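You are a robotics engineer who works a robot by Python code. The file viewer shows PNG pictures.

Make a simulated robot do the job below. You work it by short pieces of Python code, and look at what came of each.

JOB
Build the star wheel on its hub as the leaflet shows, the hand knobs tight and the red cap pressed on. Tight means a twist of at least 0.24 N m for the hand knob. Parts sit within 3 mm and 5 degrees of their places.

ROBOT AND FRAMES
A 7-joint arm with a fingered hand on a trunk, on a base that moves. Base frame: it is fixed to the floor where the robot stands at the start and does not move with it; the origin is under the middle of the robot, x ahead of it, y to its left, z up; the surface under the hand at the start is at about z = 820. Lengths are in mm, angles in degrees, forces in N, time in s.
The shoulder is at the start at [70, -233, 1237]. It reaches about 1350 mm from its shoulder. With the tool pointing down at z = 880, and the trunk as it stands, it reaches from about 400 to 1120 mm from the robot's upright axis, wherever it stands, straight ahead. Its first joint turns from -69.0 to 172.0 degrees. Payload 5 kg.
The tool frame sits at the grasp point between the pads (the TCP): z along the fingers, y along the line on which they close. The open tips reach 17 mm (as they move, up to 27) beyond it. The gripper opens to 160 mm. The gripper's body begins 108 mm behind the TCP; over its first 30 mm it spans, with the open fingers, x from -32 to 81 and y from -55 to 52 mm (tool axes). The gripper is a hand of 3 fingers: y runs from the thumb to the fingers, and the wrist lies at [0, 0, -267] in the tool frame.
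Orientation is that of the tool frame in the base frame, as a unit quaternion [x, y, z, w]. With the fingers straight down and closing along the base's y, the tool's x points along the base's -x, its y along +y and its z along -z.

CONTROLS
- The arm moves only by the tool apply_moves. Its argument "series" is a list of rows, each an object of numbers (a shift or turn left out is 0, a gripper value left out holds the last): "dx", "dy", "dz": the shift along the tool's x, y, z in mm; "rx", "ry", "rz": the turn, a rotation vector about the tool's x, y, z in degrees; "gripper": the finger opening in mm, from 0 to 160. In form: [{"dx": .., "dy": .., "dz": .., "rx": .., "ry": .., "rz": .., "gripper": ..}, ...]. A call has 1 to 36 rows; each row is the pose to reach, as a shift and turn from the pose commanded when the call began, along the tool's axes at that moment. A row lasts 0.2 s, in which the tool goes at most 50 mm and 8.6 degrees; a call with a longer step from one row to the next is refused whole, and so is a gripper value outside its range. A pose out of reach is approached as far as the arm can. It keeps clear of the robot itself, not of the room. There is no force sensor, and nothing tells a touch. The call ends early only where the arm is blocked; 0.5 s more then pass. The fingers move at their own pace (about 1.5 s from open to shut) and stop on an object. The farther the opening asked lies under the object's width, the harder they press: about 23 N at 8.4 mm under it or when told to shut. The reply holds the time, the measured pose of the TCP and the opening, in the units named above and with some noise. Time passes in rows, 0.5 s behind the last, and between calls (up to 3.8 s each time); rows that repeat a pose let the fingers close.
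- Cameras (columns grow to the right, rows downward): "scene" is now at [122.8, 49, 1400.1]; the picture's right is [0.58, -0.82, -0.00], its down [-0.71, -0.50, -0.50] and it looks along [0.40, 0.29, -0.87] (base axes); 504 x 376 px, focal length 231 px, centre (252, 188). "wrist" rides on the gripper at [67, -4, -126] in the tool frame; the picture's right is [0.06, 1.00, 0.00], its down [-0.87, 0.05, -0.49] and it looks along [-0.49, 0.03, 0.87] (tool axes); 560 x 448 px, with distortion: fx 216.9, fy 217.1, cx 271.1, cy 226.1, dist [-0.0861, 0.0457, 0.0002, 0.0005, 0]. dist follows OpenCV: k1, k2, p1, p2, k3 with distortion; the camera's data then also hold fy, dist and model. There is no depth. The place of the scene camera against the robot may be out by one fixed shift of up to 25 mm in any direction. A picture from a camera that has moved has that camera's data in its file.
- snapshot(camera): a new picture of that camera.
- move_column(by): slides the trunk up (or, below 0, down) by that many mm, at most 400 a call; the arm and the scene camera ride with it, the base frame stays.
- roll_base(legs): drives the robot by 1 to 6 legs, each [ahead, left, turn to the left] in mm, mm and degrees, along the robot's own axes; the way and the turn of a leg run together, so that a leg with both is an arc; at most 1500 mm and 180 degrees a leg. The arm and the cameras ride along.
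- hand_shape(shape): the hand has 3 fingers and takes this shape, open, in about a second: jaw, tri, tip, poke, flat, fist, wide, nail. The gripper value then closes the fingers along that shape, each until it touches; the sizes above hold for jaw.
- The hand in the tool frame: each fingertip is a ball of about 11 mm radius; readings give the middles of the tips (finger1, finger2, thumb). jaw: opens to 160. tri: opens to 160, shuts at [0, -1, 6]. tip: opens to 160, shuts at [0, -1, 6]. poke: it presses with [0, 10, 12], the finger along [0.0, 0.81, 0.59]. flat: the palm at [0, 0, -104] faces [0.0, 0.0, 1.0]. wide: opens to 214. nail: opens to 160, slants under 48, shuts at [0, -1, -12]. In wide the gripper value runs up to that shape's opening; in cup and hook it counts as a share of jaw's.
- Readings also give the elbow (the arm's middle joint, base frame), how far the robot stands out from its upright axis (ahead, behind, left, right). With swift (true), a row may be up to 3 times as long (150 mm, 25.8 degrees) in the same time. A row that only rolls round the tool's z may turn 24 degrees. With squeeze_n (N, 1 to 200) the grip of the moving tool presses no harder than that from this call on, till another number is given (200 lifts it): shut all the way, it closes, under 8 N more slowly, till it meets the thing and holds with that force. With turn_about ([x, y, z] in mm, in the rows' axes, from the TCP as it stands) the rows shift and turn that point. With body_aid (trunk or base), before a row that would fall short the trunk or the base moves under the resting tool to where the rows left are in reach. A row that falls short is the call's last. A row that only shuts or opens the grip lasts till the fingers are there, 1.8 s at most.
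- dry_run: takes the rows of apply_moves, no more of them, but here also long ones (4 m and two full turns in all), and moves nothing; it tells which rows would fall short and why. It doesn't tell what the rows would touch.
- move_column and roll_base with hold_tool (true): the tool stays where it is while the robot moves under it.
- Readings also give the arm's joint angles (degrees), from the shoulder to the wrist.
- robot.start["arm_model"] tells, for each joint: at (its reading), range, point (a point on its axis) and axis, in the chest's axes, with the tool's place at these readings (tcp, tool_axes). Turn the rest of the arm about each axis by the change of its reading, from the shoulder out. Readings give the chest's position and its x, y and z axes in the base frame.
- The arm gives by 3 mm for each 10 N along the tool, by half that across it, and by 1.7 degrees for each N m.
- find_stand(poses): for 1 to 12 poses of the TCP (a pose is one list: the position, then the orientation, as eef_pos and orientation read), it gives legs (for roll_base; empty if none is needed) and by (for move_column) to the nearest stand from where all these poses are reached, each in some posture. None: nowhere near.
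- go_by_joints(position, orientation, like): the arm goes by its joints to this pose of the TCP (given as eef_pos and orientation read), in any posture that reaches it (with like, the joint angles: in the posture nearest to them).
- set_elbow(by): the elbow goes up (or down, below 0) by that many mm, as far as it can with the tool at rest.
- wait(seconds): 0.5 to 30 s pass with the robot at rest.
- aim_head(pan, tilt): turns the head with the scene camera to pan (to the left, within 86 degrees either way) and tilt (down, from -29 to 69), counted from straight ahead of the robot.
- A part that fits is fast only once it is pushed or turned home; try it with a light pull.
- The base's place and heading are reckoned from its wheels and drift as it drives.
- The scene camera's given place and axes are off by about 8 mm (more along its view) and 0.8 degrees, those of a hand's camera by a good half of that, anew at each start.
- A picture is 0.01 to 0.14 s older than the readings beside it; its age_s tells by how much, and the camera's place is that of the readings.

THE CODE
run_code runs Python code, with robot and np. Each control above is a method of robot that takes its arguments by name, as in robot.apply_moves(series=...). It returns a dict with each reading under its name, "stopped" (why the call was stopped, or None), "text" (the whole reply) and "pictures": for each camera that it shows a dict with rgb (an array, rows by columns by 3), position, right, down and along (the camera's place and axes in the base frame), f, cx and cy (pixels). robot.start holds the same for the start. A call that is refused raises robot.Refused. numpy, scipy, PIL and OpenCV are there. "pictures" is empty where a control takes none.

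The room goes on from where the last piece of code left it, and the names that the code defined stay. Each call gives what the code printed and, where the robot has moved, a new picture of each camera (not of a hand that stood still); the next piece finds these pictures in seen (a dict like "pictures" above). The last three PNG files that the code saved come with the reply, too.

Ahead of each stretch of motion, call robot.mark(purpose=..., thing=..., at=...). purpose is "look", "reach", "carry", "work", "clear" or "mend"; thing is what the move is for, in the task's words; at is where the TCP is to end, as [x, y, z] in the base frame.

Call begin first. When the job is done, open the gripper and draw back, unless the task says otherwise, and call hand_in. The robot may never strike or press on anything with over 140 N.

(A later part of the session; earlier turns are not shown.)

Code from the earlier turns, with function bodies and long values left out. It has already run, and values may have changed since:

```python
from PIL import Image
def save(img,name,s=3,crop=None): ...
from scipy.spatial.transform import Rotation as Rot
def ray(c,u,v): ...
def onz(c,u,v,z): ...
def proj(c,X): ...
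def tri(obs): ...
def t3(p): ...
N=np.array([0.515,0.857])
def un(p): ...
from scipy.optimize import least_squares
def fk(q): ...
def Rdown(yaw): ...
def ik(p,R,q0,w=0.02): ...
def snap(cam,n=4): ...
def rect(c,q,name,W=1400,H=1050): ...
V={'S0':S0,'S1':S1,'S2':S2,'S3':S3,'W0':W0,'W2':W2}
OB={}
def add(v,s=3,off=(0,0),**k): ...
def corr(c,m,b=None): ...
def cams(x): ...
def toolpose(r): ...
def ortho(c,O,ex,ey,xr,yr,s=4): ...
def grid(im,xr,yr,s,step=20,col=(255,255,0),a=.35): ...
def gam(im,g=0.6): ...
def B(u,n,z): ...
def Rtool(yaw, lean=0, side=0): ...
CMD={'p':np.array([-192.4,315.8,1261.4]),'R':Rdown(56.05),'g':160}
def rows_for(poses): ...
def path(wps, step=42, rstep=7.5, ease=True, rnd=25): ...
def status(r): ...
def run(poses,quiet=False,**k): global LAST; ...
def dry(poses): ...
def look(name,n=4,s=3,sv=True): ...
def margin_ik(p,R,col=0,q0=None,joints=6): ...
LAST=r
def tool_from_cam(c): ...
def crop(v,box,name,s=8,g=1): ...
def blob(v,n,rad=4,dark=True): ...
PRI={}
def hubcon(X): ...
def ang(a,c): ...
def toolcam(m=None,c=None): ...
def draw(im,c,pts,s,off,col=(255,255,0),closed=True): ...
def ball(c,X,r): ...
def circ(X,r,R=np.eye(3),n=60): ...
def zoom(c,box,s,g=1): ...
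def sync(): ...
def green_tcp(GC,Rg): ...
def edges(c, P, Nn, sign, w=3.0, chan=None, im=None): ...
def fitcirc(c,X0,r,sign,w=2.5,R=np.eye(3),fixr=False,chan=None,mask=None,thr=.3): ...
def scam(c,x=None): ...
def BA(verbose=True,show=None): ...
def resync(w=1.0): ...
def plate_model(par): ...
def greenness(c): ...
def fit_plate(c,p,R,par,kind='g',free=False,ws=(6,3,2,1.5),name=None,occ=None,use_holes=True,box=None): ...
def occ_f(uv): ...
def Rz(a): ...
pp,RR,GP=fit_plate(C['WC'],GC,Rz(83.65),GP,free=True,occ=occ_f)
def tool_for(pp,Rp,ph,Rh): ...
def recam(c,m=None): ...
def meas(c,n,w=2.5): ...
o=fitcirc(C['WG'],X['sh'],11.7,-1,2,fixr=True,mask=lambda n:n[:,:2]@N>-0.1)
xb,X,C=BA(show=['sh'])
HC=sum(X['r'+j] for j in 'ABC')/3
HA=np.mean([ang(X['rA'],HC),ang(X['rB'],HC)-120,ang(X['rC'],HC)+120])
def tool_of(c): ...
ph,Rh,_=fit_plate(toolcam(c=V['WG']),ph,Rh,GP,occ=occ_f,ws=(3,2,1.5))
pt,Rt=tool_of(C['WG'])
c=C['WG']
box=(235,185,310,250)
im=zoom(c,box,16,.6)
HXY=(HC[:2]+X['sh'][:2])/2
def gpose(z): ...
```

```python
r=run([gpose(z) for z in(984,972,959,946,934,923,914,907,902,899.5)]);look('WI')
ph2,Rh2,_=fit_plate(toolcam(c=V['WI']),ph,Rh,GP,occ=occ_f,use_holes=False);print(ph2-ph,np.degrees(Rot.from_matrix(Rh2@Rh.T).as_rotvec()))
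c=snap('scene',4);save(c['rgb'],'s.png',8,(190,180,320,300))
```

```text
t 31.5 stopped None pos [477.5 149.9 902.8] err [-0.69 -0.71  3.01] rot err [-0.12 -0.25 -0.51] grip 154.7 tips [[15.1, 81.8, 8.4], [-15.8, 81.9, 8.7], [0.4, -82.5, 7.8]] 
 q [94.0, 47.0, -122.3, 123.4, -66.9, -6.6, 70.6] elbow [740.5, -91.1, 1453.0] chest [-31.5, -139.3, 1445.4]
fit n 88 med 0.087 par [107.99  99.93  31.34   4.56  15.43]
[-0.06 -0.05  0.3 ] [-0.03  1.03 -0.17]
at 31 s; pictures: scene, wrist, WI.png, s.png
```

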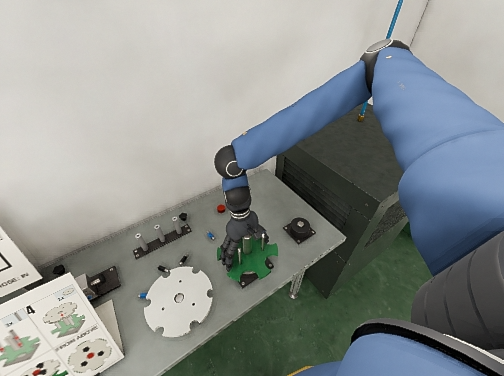

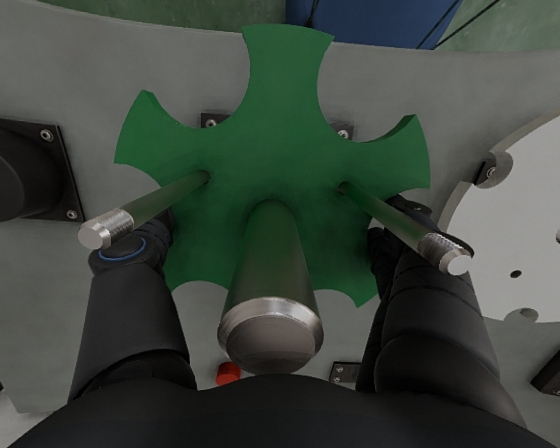

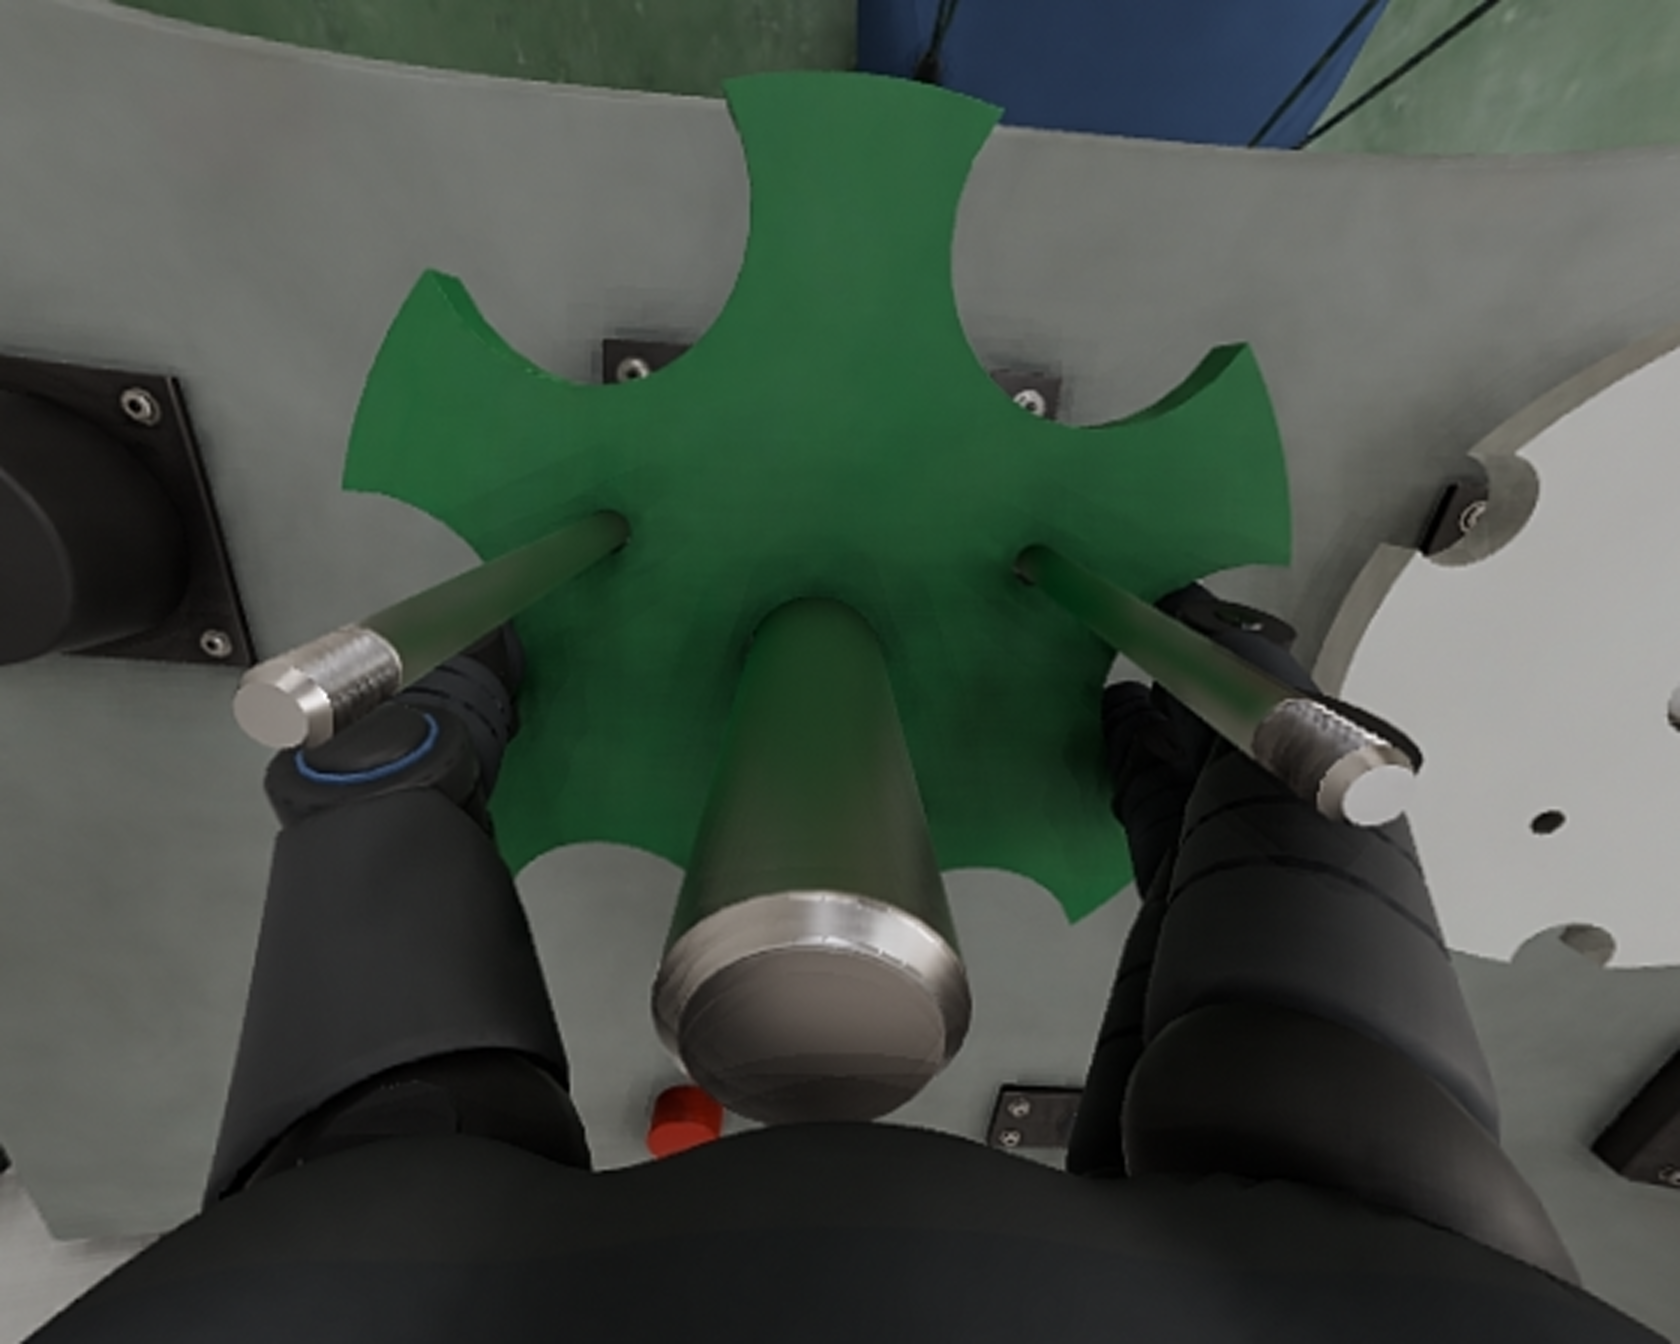

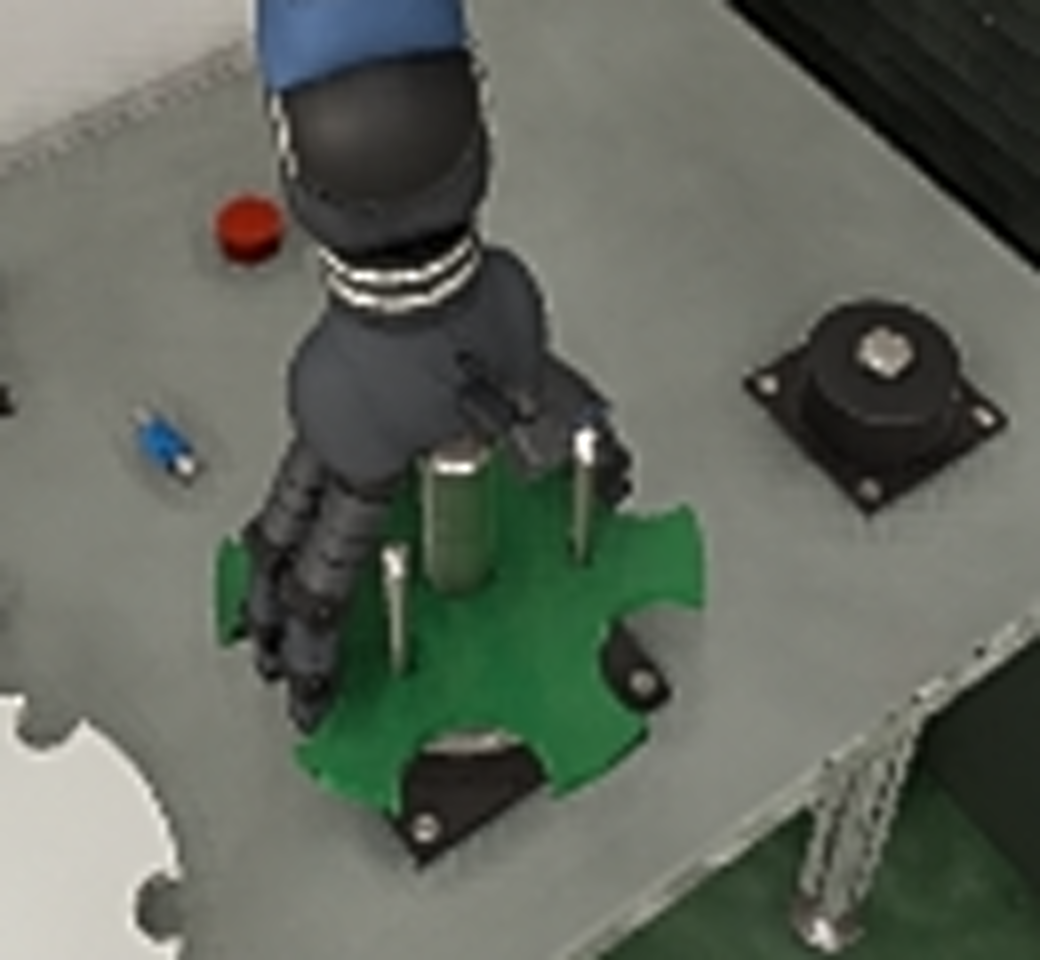

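```python
add('WI',rC=(272,715),rB=(1378,795),bs3=(632,371),bs2=(1029,404),gs1=(215,644),gs2=(139,404),rs4=(1019,1108),rs3=(1010,1138),wA=(1548,822))
add('WH',gs1=(374,583),gs2=(345,411),gs3=(162,395),wB=(1396,493),wC=(1550,605),rs4=(980,968),rs3=(973,995),rC=(610,528),rB=(1037,562),rA=(798,852),sh=(816,667))
add('WG',gs3=(199,398));add('WA',gs2=(126,220))
for v,n in(('WH','wB'),('WH','wC'),('WI','wA')): blob(v,n,6)
for v in('WH','WI'): PRI[v]=[.9,.9,.9,.12,.12,.12]
xb,X,C=BA(show=['sh','rA','rB','rC'])
o=fitcirc(C['WI'],X['sh'],12,0,3,mask=lambda n:n[:,:2]@N<0.5);print(o)
pt,Rt=tool_of(C['WI']);print(pt,CMD['p'],LAST['eef_pos'],sync()[0])
for n in('sh','rA','rB','rC'): print(n,Rt.T@(X[n]-pt))
pt_,_=tool_of(C['WH']);print(pt_,V['WH']['cmd']['p'])
print(pt+Rt@ph2,Rot.from_matrix(Rt@Rh2).as_euler('zyx',degrees=True))
```

```text
cost 90.4207607750487 scene [-8.27  8.97  8.17 -0.53 -0.46 -0.25] [ 2.55  5.73 -1.18] wrist [-2.62 -2.39 -6.3  -0.44 -0.05 -0.2 ] +- [0.74 2.1  3.17 0.09 0.08 0.11] base [-3.69  2.89  0.51]
W0 [ 0.17  0.73  0.23 -0.1   0.03 -0.  ]
W2 [ 0.01 -0.03 -0.66  0.01 -0.09  0.1 ]
WA [-1.03 -1.61 -0.52  0.07  0.04  0.02]
WB [ 0.05 -1.05  1.02  0.02  0.01 -0.09]
WC [-0.41 -0.13  0.52  0.05 -0.04  0.02]
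WG [ 1.33  0.66 -0.15  0.07 -0.01 -0.03]
WH [-0.08  0.87 -0.27 -0.03  0.03 -0.02]
WI [-0.18  0.36 -0.48 -0.13  0.03 -0.02]
rA [508.13 192.41 994.6 ] [336.38 426.59 994.6 ] sd [1.1 1.8 3.3] {'W0': 0.3, 'WA': 0.1, 'WB': 0.4, 'WH': 0.4}
rB [426.96 149.75 994.62] [288.78 348.22 994.62] sd [1.1 1.8 3.3] {'WA': 0.2, 'WB': 0.4, 'WI': 0.1, 'WH': 0.2}
rC [504.47 100.87 994.6 ] [380.38 346.25 994.6 ] sd [1.1 1.8 3.3] {'WA': 0.4, 'WB': 0.1, 'WI': 0.0, 'WH': 0.2}
sh [479.73 147.42 999.6 ] [335.21 373.39 999.6 ] sd [1.1 1.8 3.3] {'WA': 0.2, 'WB': 0.1, 'WG': 0.1, 'WH': 0.3}
(array([479.99, 147.97, 999.6 ]), np.float64(12.02971391004205), np.float64(0.26483581127964273), array([269.97, 348.08]))
[478.97 151.21 900.88] [478.19 150.61 899.79] [477.5, 149.9, 902.8] [478.67 150.84 900.17]
sh [ 15.72  -3.8  -97.46]
rA [-37.68  -4.56 -99.44]
rB [ 40.41  42.52 -89.74]
rC [ 41.62 -49.11 -88.45]
[478.82 151.09 993.11] [478.19 150.61 992.29]
[480.91 148.7  900.31] [57.65  0.24 -0.95]
at 31 s; pictures: none, as the robot has not moved
```

```python
p,R,_=gpose(895.7)
r=run([gpose(897),gpose(895.7),(p,R,150),(p,R,160)]);look('WJ')
c=snap('scene',4);save(c['rgb'],'s.png',8,(190,180,320,300))
pt,Rt=sync()
ph3,Rh3,_=fit_plate(toolcam(c=V['WJ']),ph2+Rt.T@[0,0,-12],Rh2,GP,occ=occ_f,use_holes=False,ws=(8,5,3,2,1.5))
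print(pt+Rt@ph3,Rot.from_matrix(Rt@Rh3).as_euler('zyx',degrees=True),X['fA'])
```

```text
t 33.1 stopped None pos [479.3 151.7 897. ] err [1.11 1.09 1.01] rot err [-0.06 -0.35 -0.4 ] grip 159.7 tips [[14.5, 88.3, 7.8], [-15.2, 89.0, 7.2], [-0.1, -89.1, 5.8]] 
 q [93.6, 47.0, -122.3, 123.1, -66.6, -7.0, 70.3] elbow [742.7, -92.7, 1451.5] chest [-31.5, -139.1, 1445.4]
fit n 96 med 0.075 par [107.99  99.93  31.34   4.56  15.43]
[479.58 147.44 881.39] [57.59 -0.09  0.29] [508.2  192.25 871.76]
at 33 s; pictures: scene, wrist, WJ.png, s.png
```

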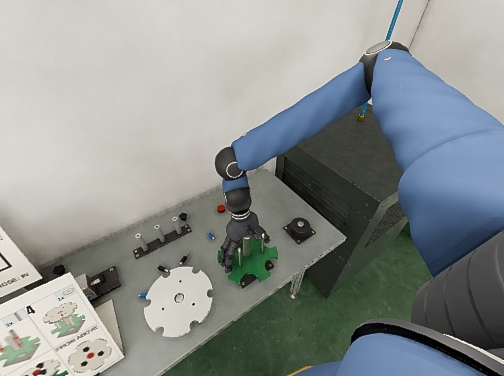

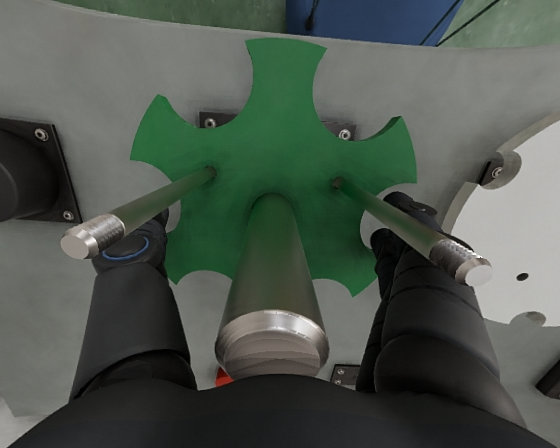

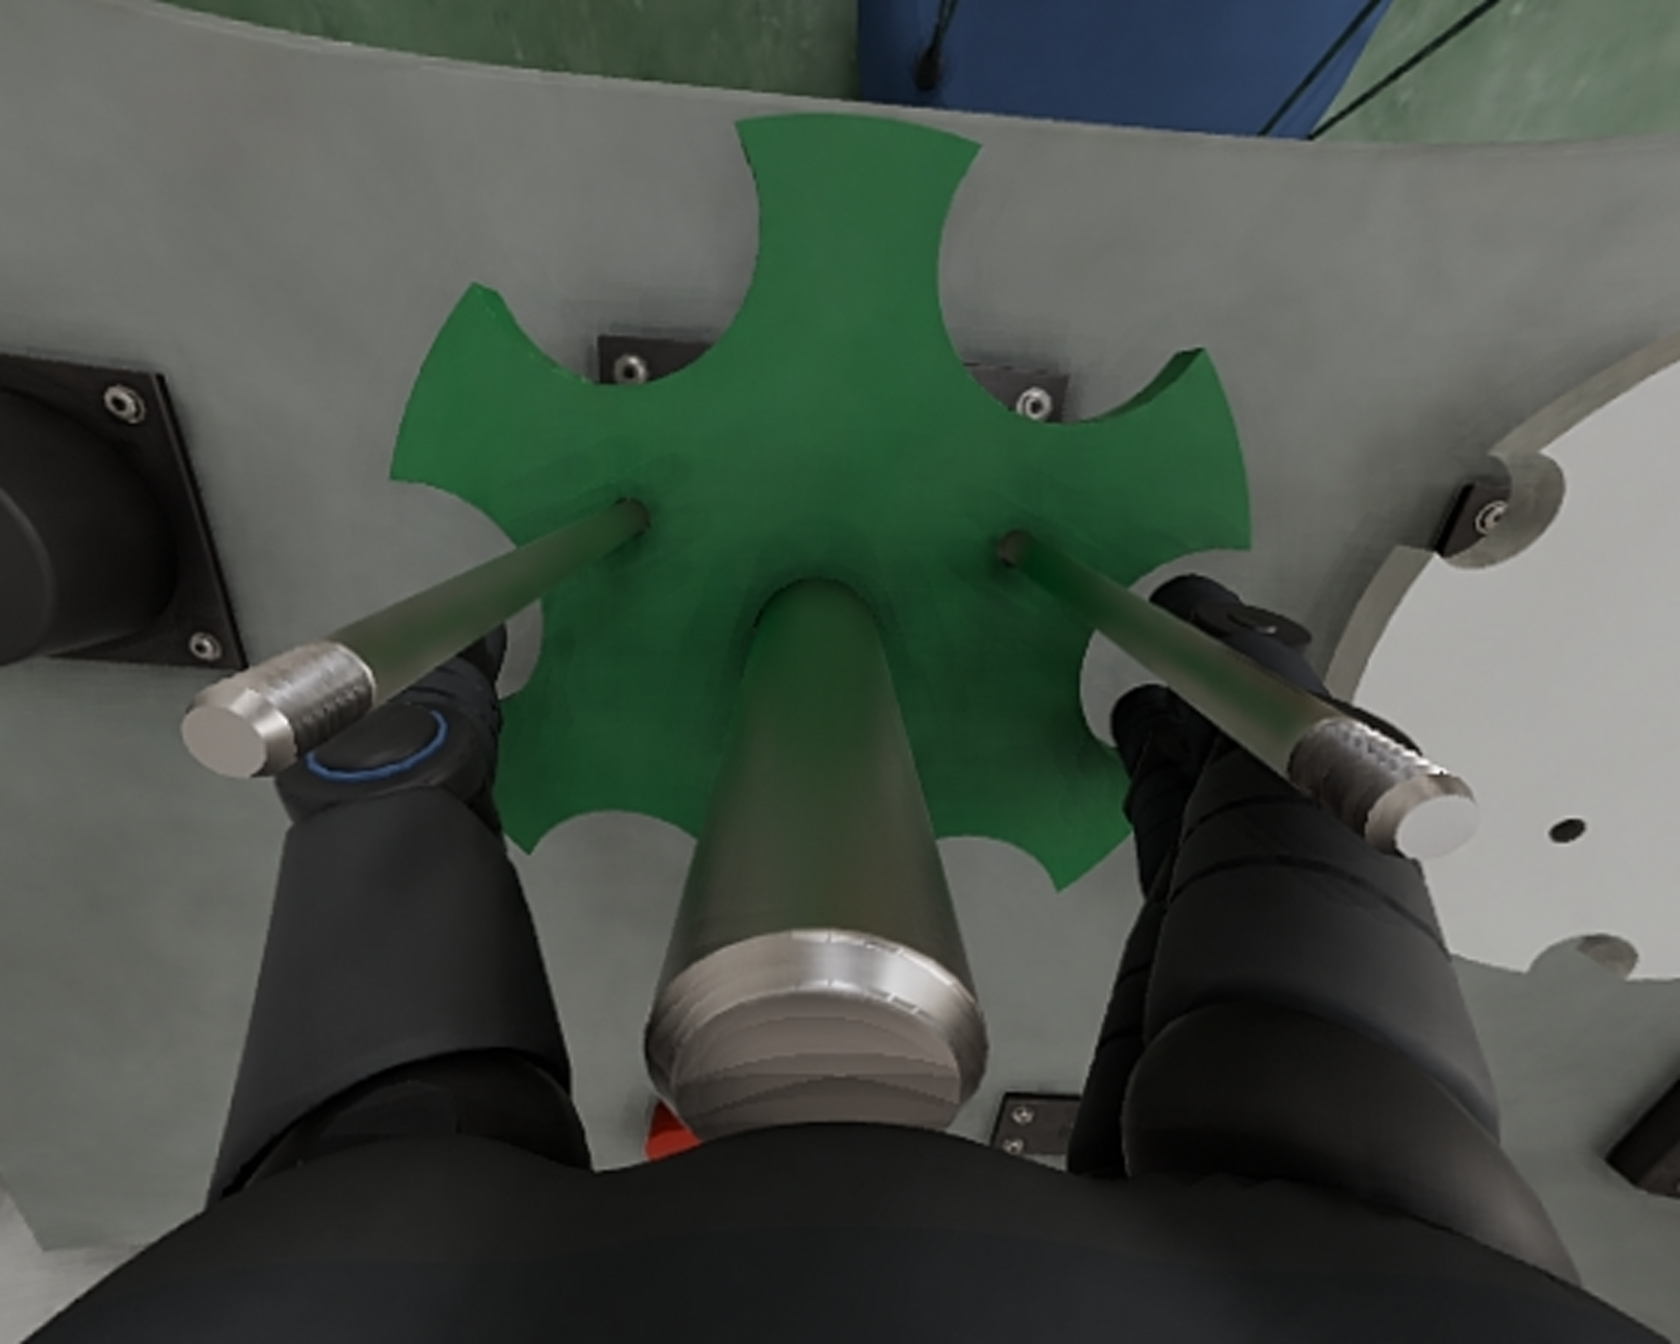

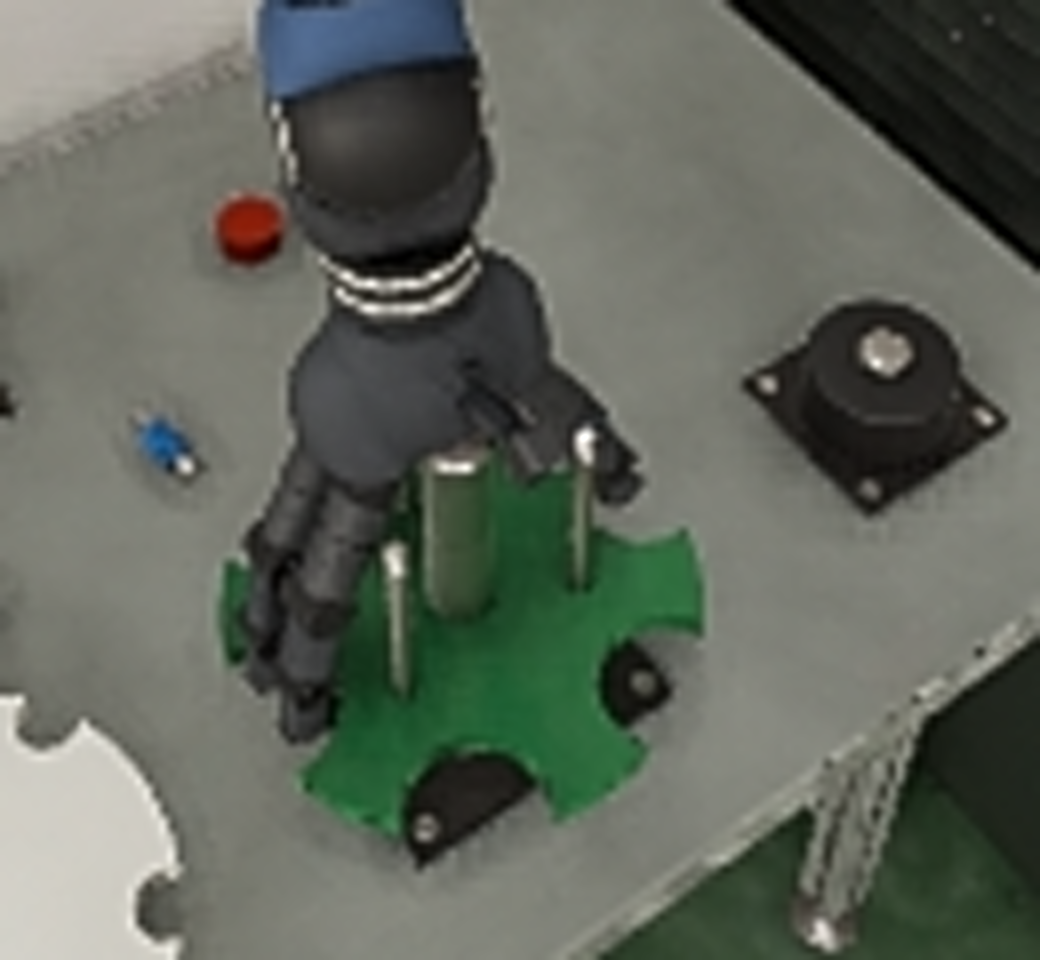

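```python
resync(.7)
robot.mark(purpose='clear',thing='green star plate',at=list(B(332,490,990).round(0)))
R58=Rtool(57.8)
def sp_tcp(top,R,depth=18): return np.array(top)-R@[-0.2,3.2,6-depth]
ps=sp_tcp(X['sp3'],R58);print(ps)
pp_=path([(CMD['p']+[2,3,50],None,160,25),(B(330,485,990),Rtool(57.8,4),160),(B(230,610,975),R58,70),(ps+[0,0,45],R58,46)])
robot.mark(purpose='reach',thing='spacer',at=list(ps.round(0)))
r=run(pp_+[pp_[-1]]);look('WK')
```

```text
resync [0.66 0.59 0.61] [-0.06 -0.31 -0.4 ]
[493.98 463.07 901.91]
t 36.2 stopped None pos [492.3 464.6 948.9] err [-1.68  1.53  1.99] rot err [0.04 0.16 0.1 ] grip 54.6 tips [[15.2, 35.1, 7.5], [-15.0, 35.4, 6.3], [-0.4, -42.8, 5.3]] 
 q [95.0, 25.0, -114.9, 92.6, -67.0, 3.2, 65.5] elbow [657.7, 106.5, 1477.6] chest [-32.5, -137.4, 1446.8]
at 36 s; pictures: scene, wrist, WK.png
```

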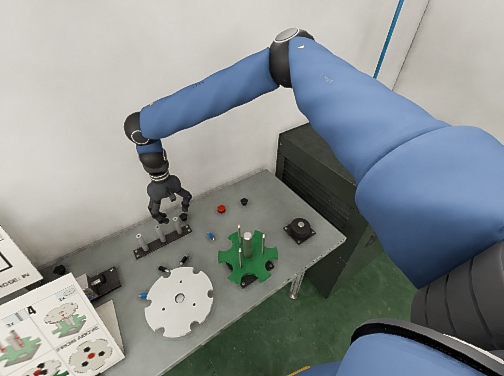

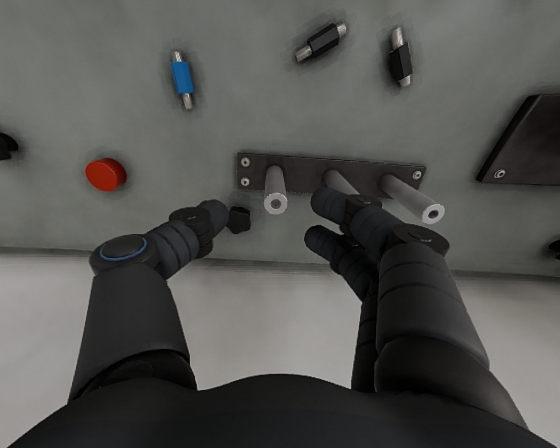

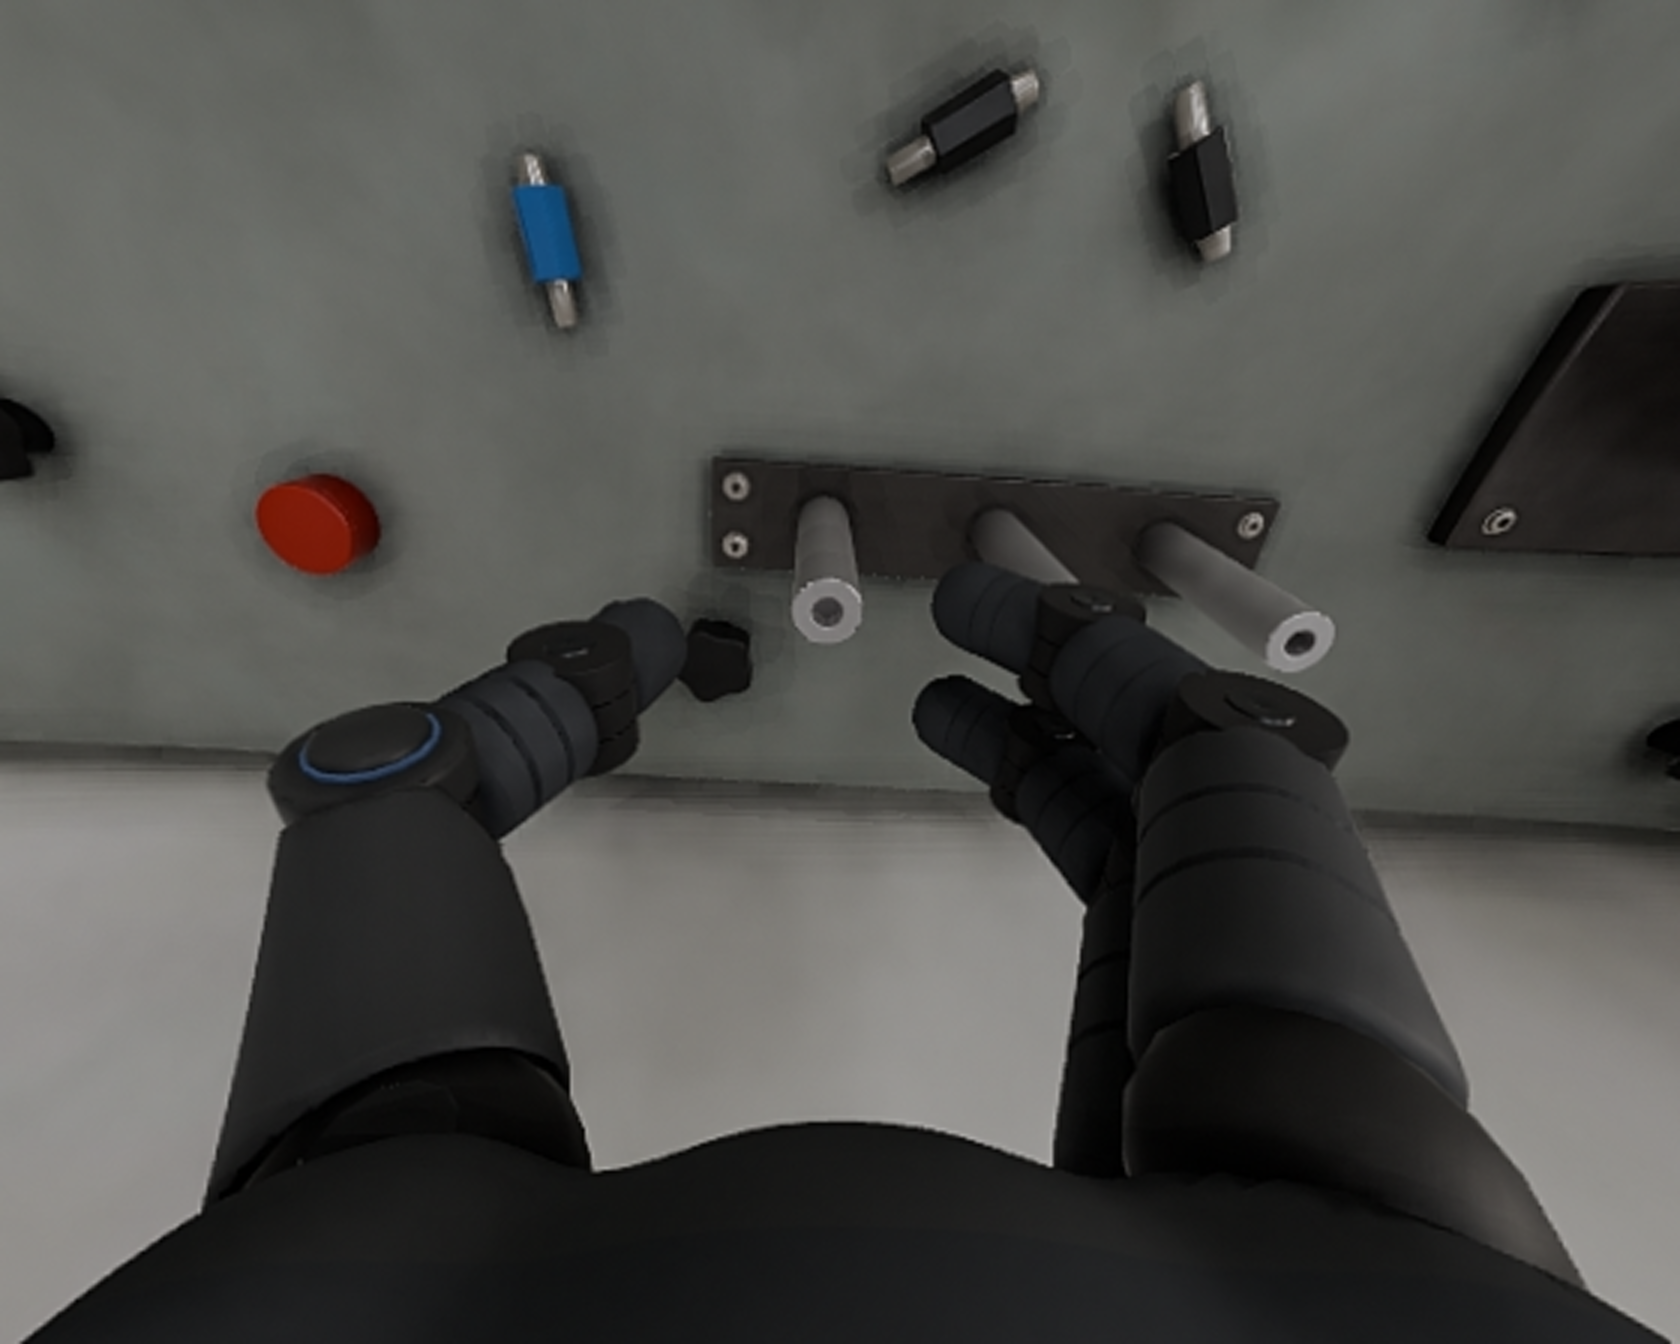

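```python
add('WK',sp3=(827,610),sp1=(1301,641),rs4=(736,486),rs3=(735,544),rs2=(1251,525),cs=(1499,521),cap=(303,528),k2=(715,664))
PRI['WK']=[1.2,1.2,1.2,.15,.15,.15]
xb,X,C=BA(verbose=False)
for v in('WA','WB','WG','WK'):
    for n in('sp1','sp2','sp3'):
        if (v,n) in OB:
            o=fitcirc(C[v],X[n],9.5,-1,1.5);o2=fitcirc(C[v],X[n],4.3,1,1.2);print(v,n,round(o[1],2),round(o[2],2),o[3]-OB[(v,n)],round(o2[1],2),round(o2[2],2),o2[3]-OB[(v,n)])
            if o[2]<.2: OB[(v,n)]=tuple((o[3]+o2[3])/2)
o=fitcirc(C['WK'],X['cap'],17,-1,2,chan=[1,0,0]);print('cap',o)
xb,X,C=BA(show=['sp1','sp2','sp3','cap','k2','rs3','rs4','sh'])
pt,Rt=tool_of(C['WK']);print(pt,CMD['p'],Rt.T@(X['sp3']-pt),np.degrees(Rot.from_matrix(Rt@CMD['R'].T).as_rotvec()))
c=C['WK'];box=(225,140,325,240);im=zoom(c,box,10,.7)
for z in(X['sp3'][2],X['sp3'][2]-90): draw(im,c,circ(np.r_[X['sp3'][:2],z],9),10,box[:2])
Image.fromarray(im).save('b.png')
```

```text
WA sp1 9.78 0.11 [0.07 0.54] 3.89 0.11 [0.04 0.51]
WA sp2 9.82 0.17 [0.07 0.24] 3.69 0.06 [0.07 0.3 ]
WA sp3 10.05 0.16 [-0.03  0.1 ] 3.6 0.13 [0.27 0.14]
WB sp3 10.01 0.18 [0.05 0.24] 3.91 0.15 [0.05 0.41]
WG sp3 9.79 0.17 [ 0.18 -0.25] 3.82 0.1 [0.12 0.07]
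WK sp1 9.85 0.22 [-0.51  0.43] 4.22 0.13 [-0.47  0.64]
WK sp3 9.87 0.25 [0.06 0.36] 4.39 0.1 [0.06 0.61]
cap (array([669.47, 366.6 , 836.91]), np.float64(17.130445525968724), np.float64(0.27302928856958336), array([101.96, 176.11]))
cost 92.60554429569979 scene [-8.25  8.93  8.22 -0.52 -0.46 -0.24] [ 2.51  5.72 -1.33] wrist [-2.62 -2.28 -6.04 -0.42 -0.04 -0.19] +- [0.74 2.09 3.11 0.08 0.08 0.1 ] base [-3.62  2.82  0.53]
W0 [ 0.15  0.76  0.18 -0.1   0.03 -0.  ]
W2 [ 0.02  0.   -0.66 -0.01 -0.1   0.1 ]
WA [-1.   -1.66 -0.38  0.07  0.03 -0.  ]
WB [ 0.06 -1.1   1.13  0.02  0.   -0.1 ]
WC [-0.46 -0.15  0.57  0.05 -0.04  0.02]
WG [ 1.33  0.6  -0.15  0.05 -0.02 -0.04]
WH [-0.07  0.84 -0.22 -0.03  0.02 -0.03]
WI [-0.17  0.3  -0.41 -0.13  0.03 -0.03]
WK [-0.01  0.34 -0.63  0.04  0.06  0.1 ]
cap [669.44 365.68 836.84] [385.38 658.15 836.84] sd [1.9 1.9 3.8] {'W0': 0.6, 'W2': 1.5, 'WA': 0.1, 'WB': 0.0, 'WK': 0.8}
k2 [558.7  492.   841.84] [225.42 709.37 841.84] sd [1.5 2.  3.5] {'W0': 0.3, 'WA': 0.4, 'WB': 0.3, 'WG': 0.6, 'WK': 1.1}
rs3 [527.48 456.56 825.4 ] [216.92 662.92 825.4 ] sd [1.3 1.8 3.4] {'W0': 0.1, 'WA': 0.2, 'WB': 0.3, 'WG': 0.1, 'WI': 0.4, 'WH': 0.2, 'WK': 0.1}
rs4 [514.81 436.71 825.32] [216.28 639.39 825.32] sd [1.3 1.8 3.4] {'W0': 0.2, 'WA': 0.6, 'WB': 0.2, 'WG': 0.2, 'WI': 0.2, 'WH': 0.2, 'WK': 0.1}
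sh [479.8  147.56 999.3 ] [335.19 373.56 999.3 ] sd [1.1 1.8 3.3] {'WA': 0.2, 'WB': 0.1, 'WG': 0.1, 'WH': 0.3}
sp1 [372.82 539.36 913.97] [ 41.73 654.23 913.97] sd [1.4 1.9 3.4] {'W0': 0.2, 'WA': 0.1, 'WK': 0.1}
sp2 [431.92 502.05 913.98] [111.6  652.69 913.98] sd [1.4 1.9 3.4] {'W0': 0.1, 'WA': 0.1}
sp3 [491.32 464.89 913.97] [181.64 651.44 913.97] sd [1.3 1.8 3.4] {'W0': 0.1, 'WA': 0.1, 'WB': 0.1, 'WG': 0.2, 'WK': 0.1}
[491.55 463.52 949.38] [493.98 463.07 946.91] [-1.07  0.82 35.41] [0.04 0.16 0.22]
at 36 s; pictures: b.png
```

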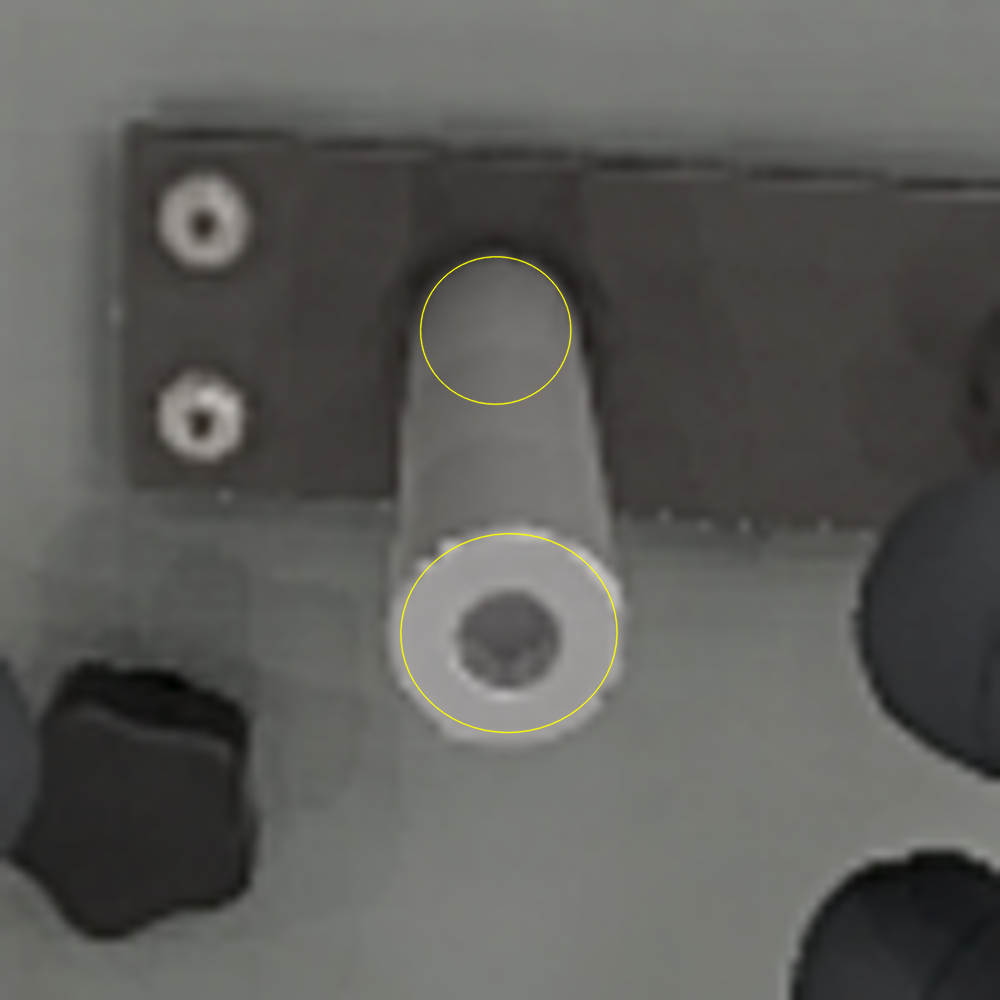

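```python
CMD['p'],CMD['R']=pt,Rt
def sp_tcp(top,R,depth=18): return np.array(top)-R@[-0.2,2.9,6-depth]
ps=sp_tcp(X['sp3'],R58)
r=run([(ps+[0,0,32],R58,40),(ps+[0,0,15],R58,36),(ps+[0,0,4],R58,34),(ps,R58,32),(ps,R58,0)]);look('WL')
```

```text
t 39.0 stopped None pos [496.3 462.7 901.2] err [ 2.63 -0.48 -0.77] rot err [ 0.07 -0.36  0.1 ] grip 10.3 tips [[14.4, 10.9, 5.4], [-14.9, 13.8, 6.0], [0.3, -13.3, 2.4]] 
 q [93.2, 24.3, -117.1, 91.1, -64.1, 1.7, 64.8] elbow [652.6, 112.1, 1450.7] chest [-32.4, -137.3, 1437.0]
at 39 s; pictures: scene, wrist, WL.png
```

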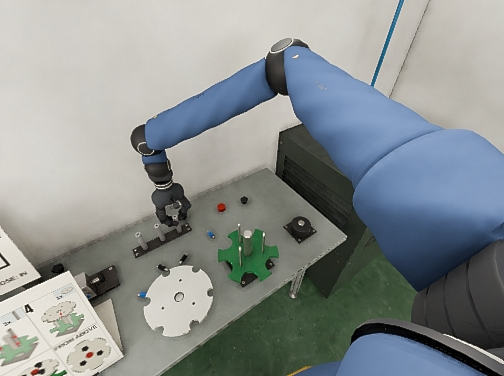

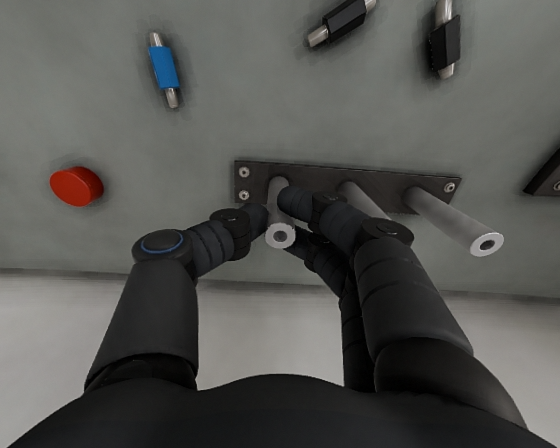

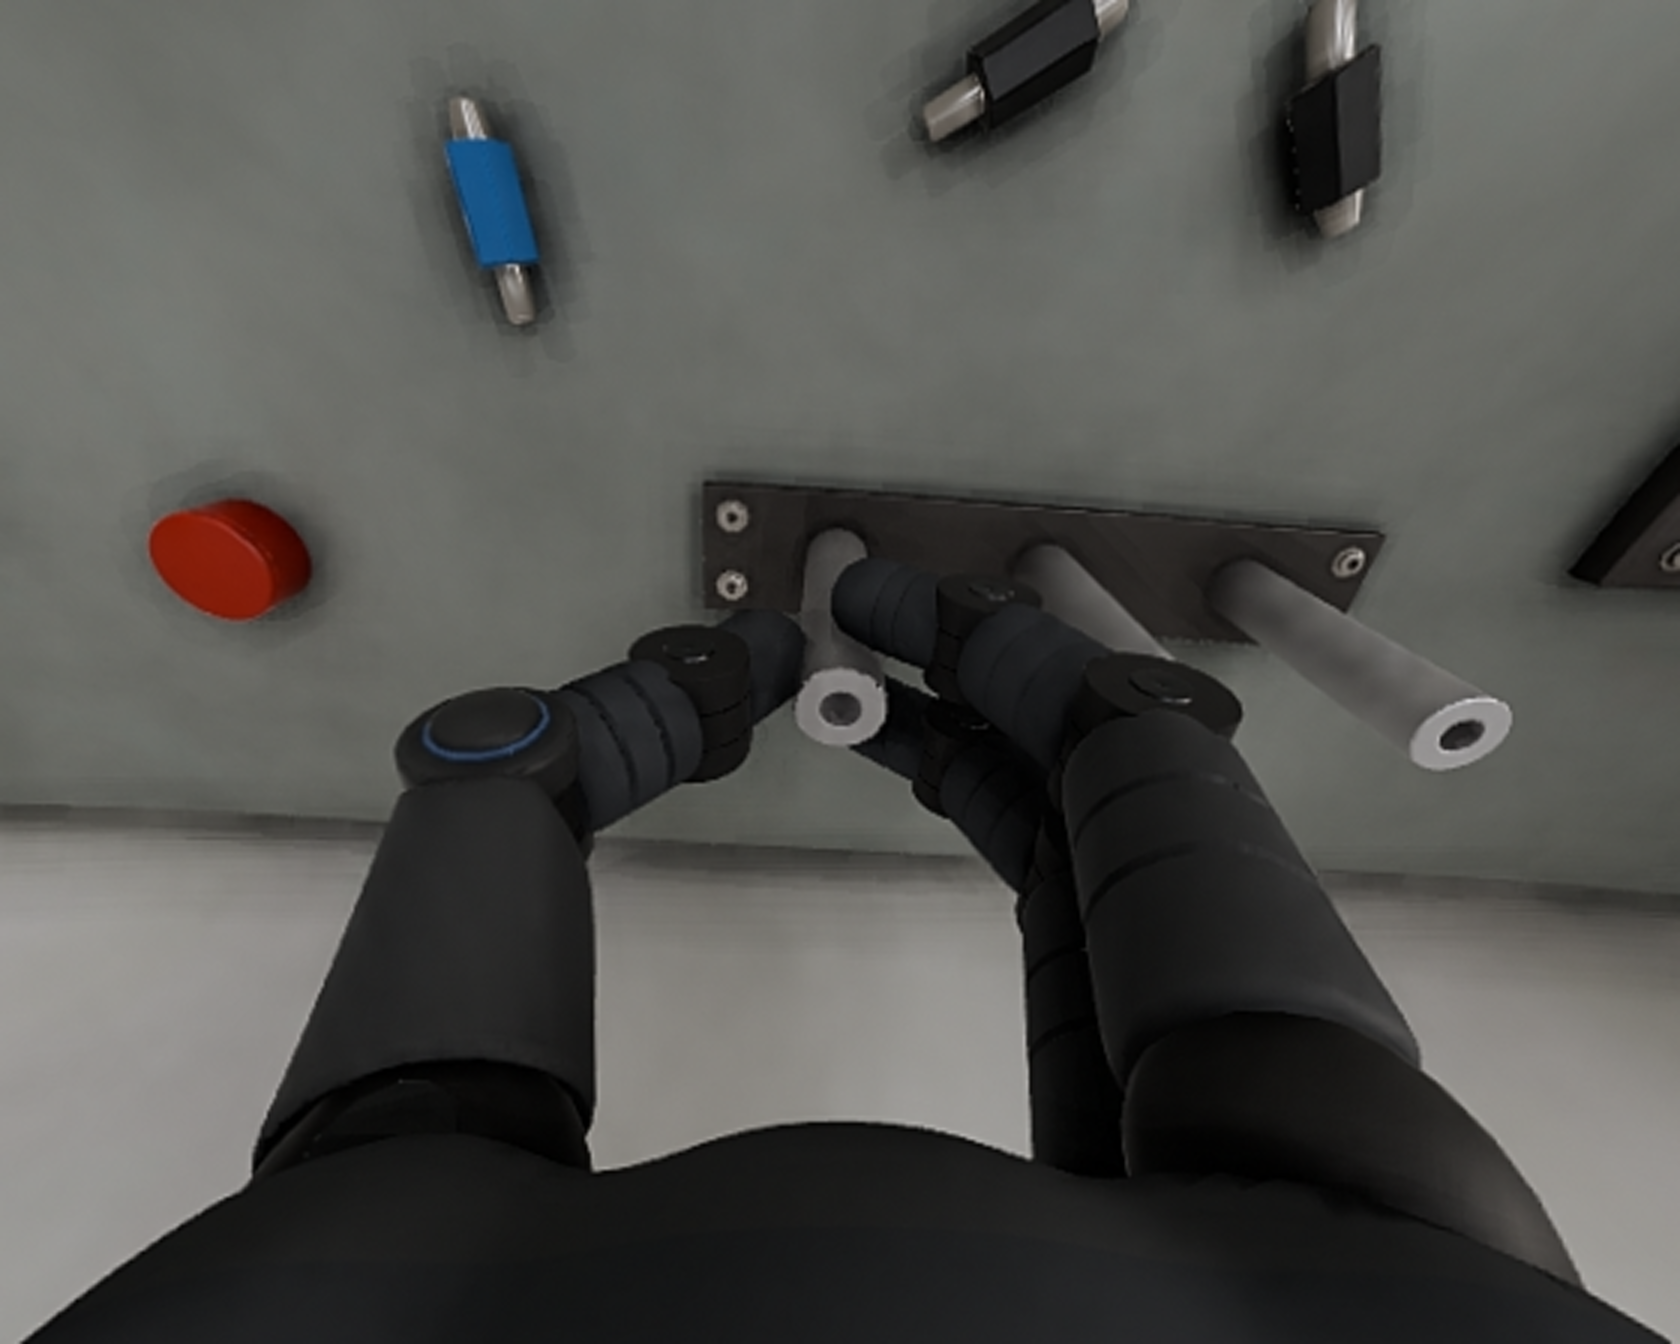

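```python
def locate(v,obs,prior=(1.5,.2),c0=None):
    c=recam(V[v]) if c0 is None else c0
    P=np.array([X[n] for n in obs]);uv=np.array([obs[n] for n in obs])
    def f(x): return np.r_[((proj(corr(c,x),P)-uv)/.25).ravel(),x[:3]/prior[0],x[3:]/prior[1]]
    s=least_squares(f,np.zeros(6),loss='soft_l1',f_scale=2)
    print(' locate',v,s.x,'res',dict(zip(obs,np.abs(s.fun[:2*len(obs)].reshape(-1,2)*.25).max(1).round(2).tolist())))
    C[v]=corr(c,s.x);return C[v]
add('WL',sp1=(1461,734),rs4=(732,517),rs3=(732,585),rs2=(1348,562))
c=locate('WL',{n:OB[('WL',n)] for n in('sp1','rs4','rs3','rs2')})
pt,Rt=tool_of(c);print(pt,CMD['p'],'old cmd',V['WK']['cmd']['p'])
top=onz(c,*t3((841,707)),X['sp3'][2]);o=fitcirc(c,top,9.9,-1,2);o2=fitcirc(c,top,4.4,1,1.5);print(o,o2,X['sp3'],Rt.T@(o[0]-pt))
tc=toolcam(c=V['WL']);box=(220,160,340,280);im=zoom(tc,box,10,.55)
for tp in LAST['fingertips']: draw(im,tc,ball(tc,np.array(tp),11),10,box[:2])
Image.fromarray(im).save('b.png')
```

```text
locate WL [ 0.03  0.28 -0.98 -0.12  0.04 -0.01] res {'sp1': 0.1, 'rs4': 0.11, 'rs3': 0.19, 'rs2': 0.1}
[495.32 462.37 901.11] [493.67 463.18 901.97] old cmd [493.98 463.07 946.91]
(array([493.99, 466.04, 913.97]), np.float64(9.845856518618106), np.float64(0.33687544246581724), array([279.82, 235.78])) (array([494.08, 466.17, 913.97]), np.float64(4.416082461907779), np.float64(0.14558383584326678), array([279.78, 235.98])) [491.32 464.89 913.97] [ -2.48   3.07 -12.84]
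at 39 s; pictures: b.png
```

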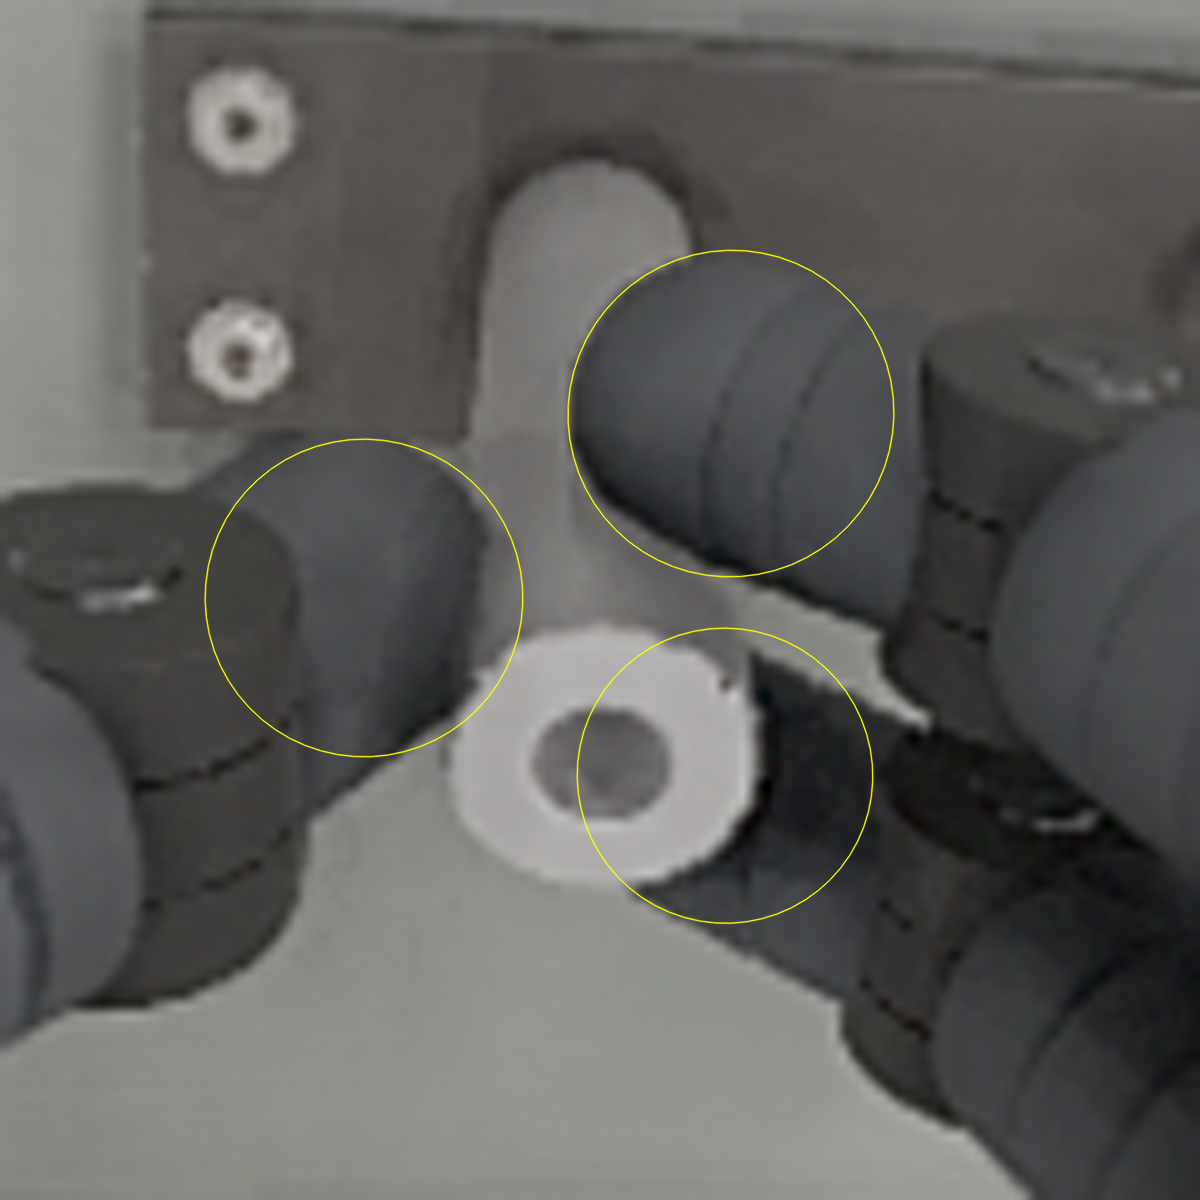

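```python
CMD['p']=CMD['p']+[1.2,-.5,-.5]
RA=X['rA'].copy()
robot.mark(purpose='carry',thing='spacer',at=list(np.r_[RA[:2],960].round(0)))
p0_=CMD['p']+[-1,-.3,0]
ph_=np.r_[RA[:2],RA[2]+16+78]-R58@[-1.5,3,0]
pp_=[(p0_+[0,0,dz],R58,0) for dz in(4,12,26,48,74,100)]
sv=dict(CMD);CMD['p']=pp_[-1][0];CMD['R']=R58
pp_+=path([(B(250,550,1088),R58,0),(ph_+(B(250,550,1088)-ph_)*[.1,.1,0],R58,0,36),(ph_,R58,0,10)],step=38,ease=False);CMD.update(sv)
r=run(pp_+[pp_[-1]]*2);look('WM')
```

```text
t 42.7 stopped None pos [ 509.6  190.7 1087.7] err [-0.34  1.02 -0.61] rot err [ 0.27 -0.25  0.1 ] grip 9.3 tips [[14.4, 10.9, 5.4], [-14.9, 13.8, 6.0], [0.3, -13.3, 2.4]] 
 q [113.0, 50.6, -118.4, 130.3, -73.2, 3.7, 74.9] elbow [736.0, -144.3, 1572.9] chest [-32.3, -140.8, 1440.3]
at 43 s; pictures: scene, wrist, WM.png
```

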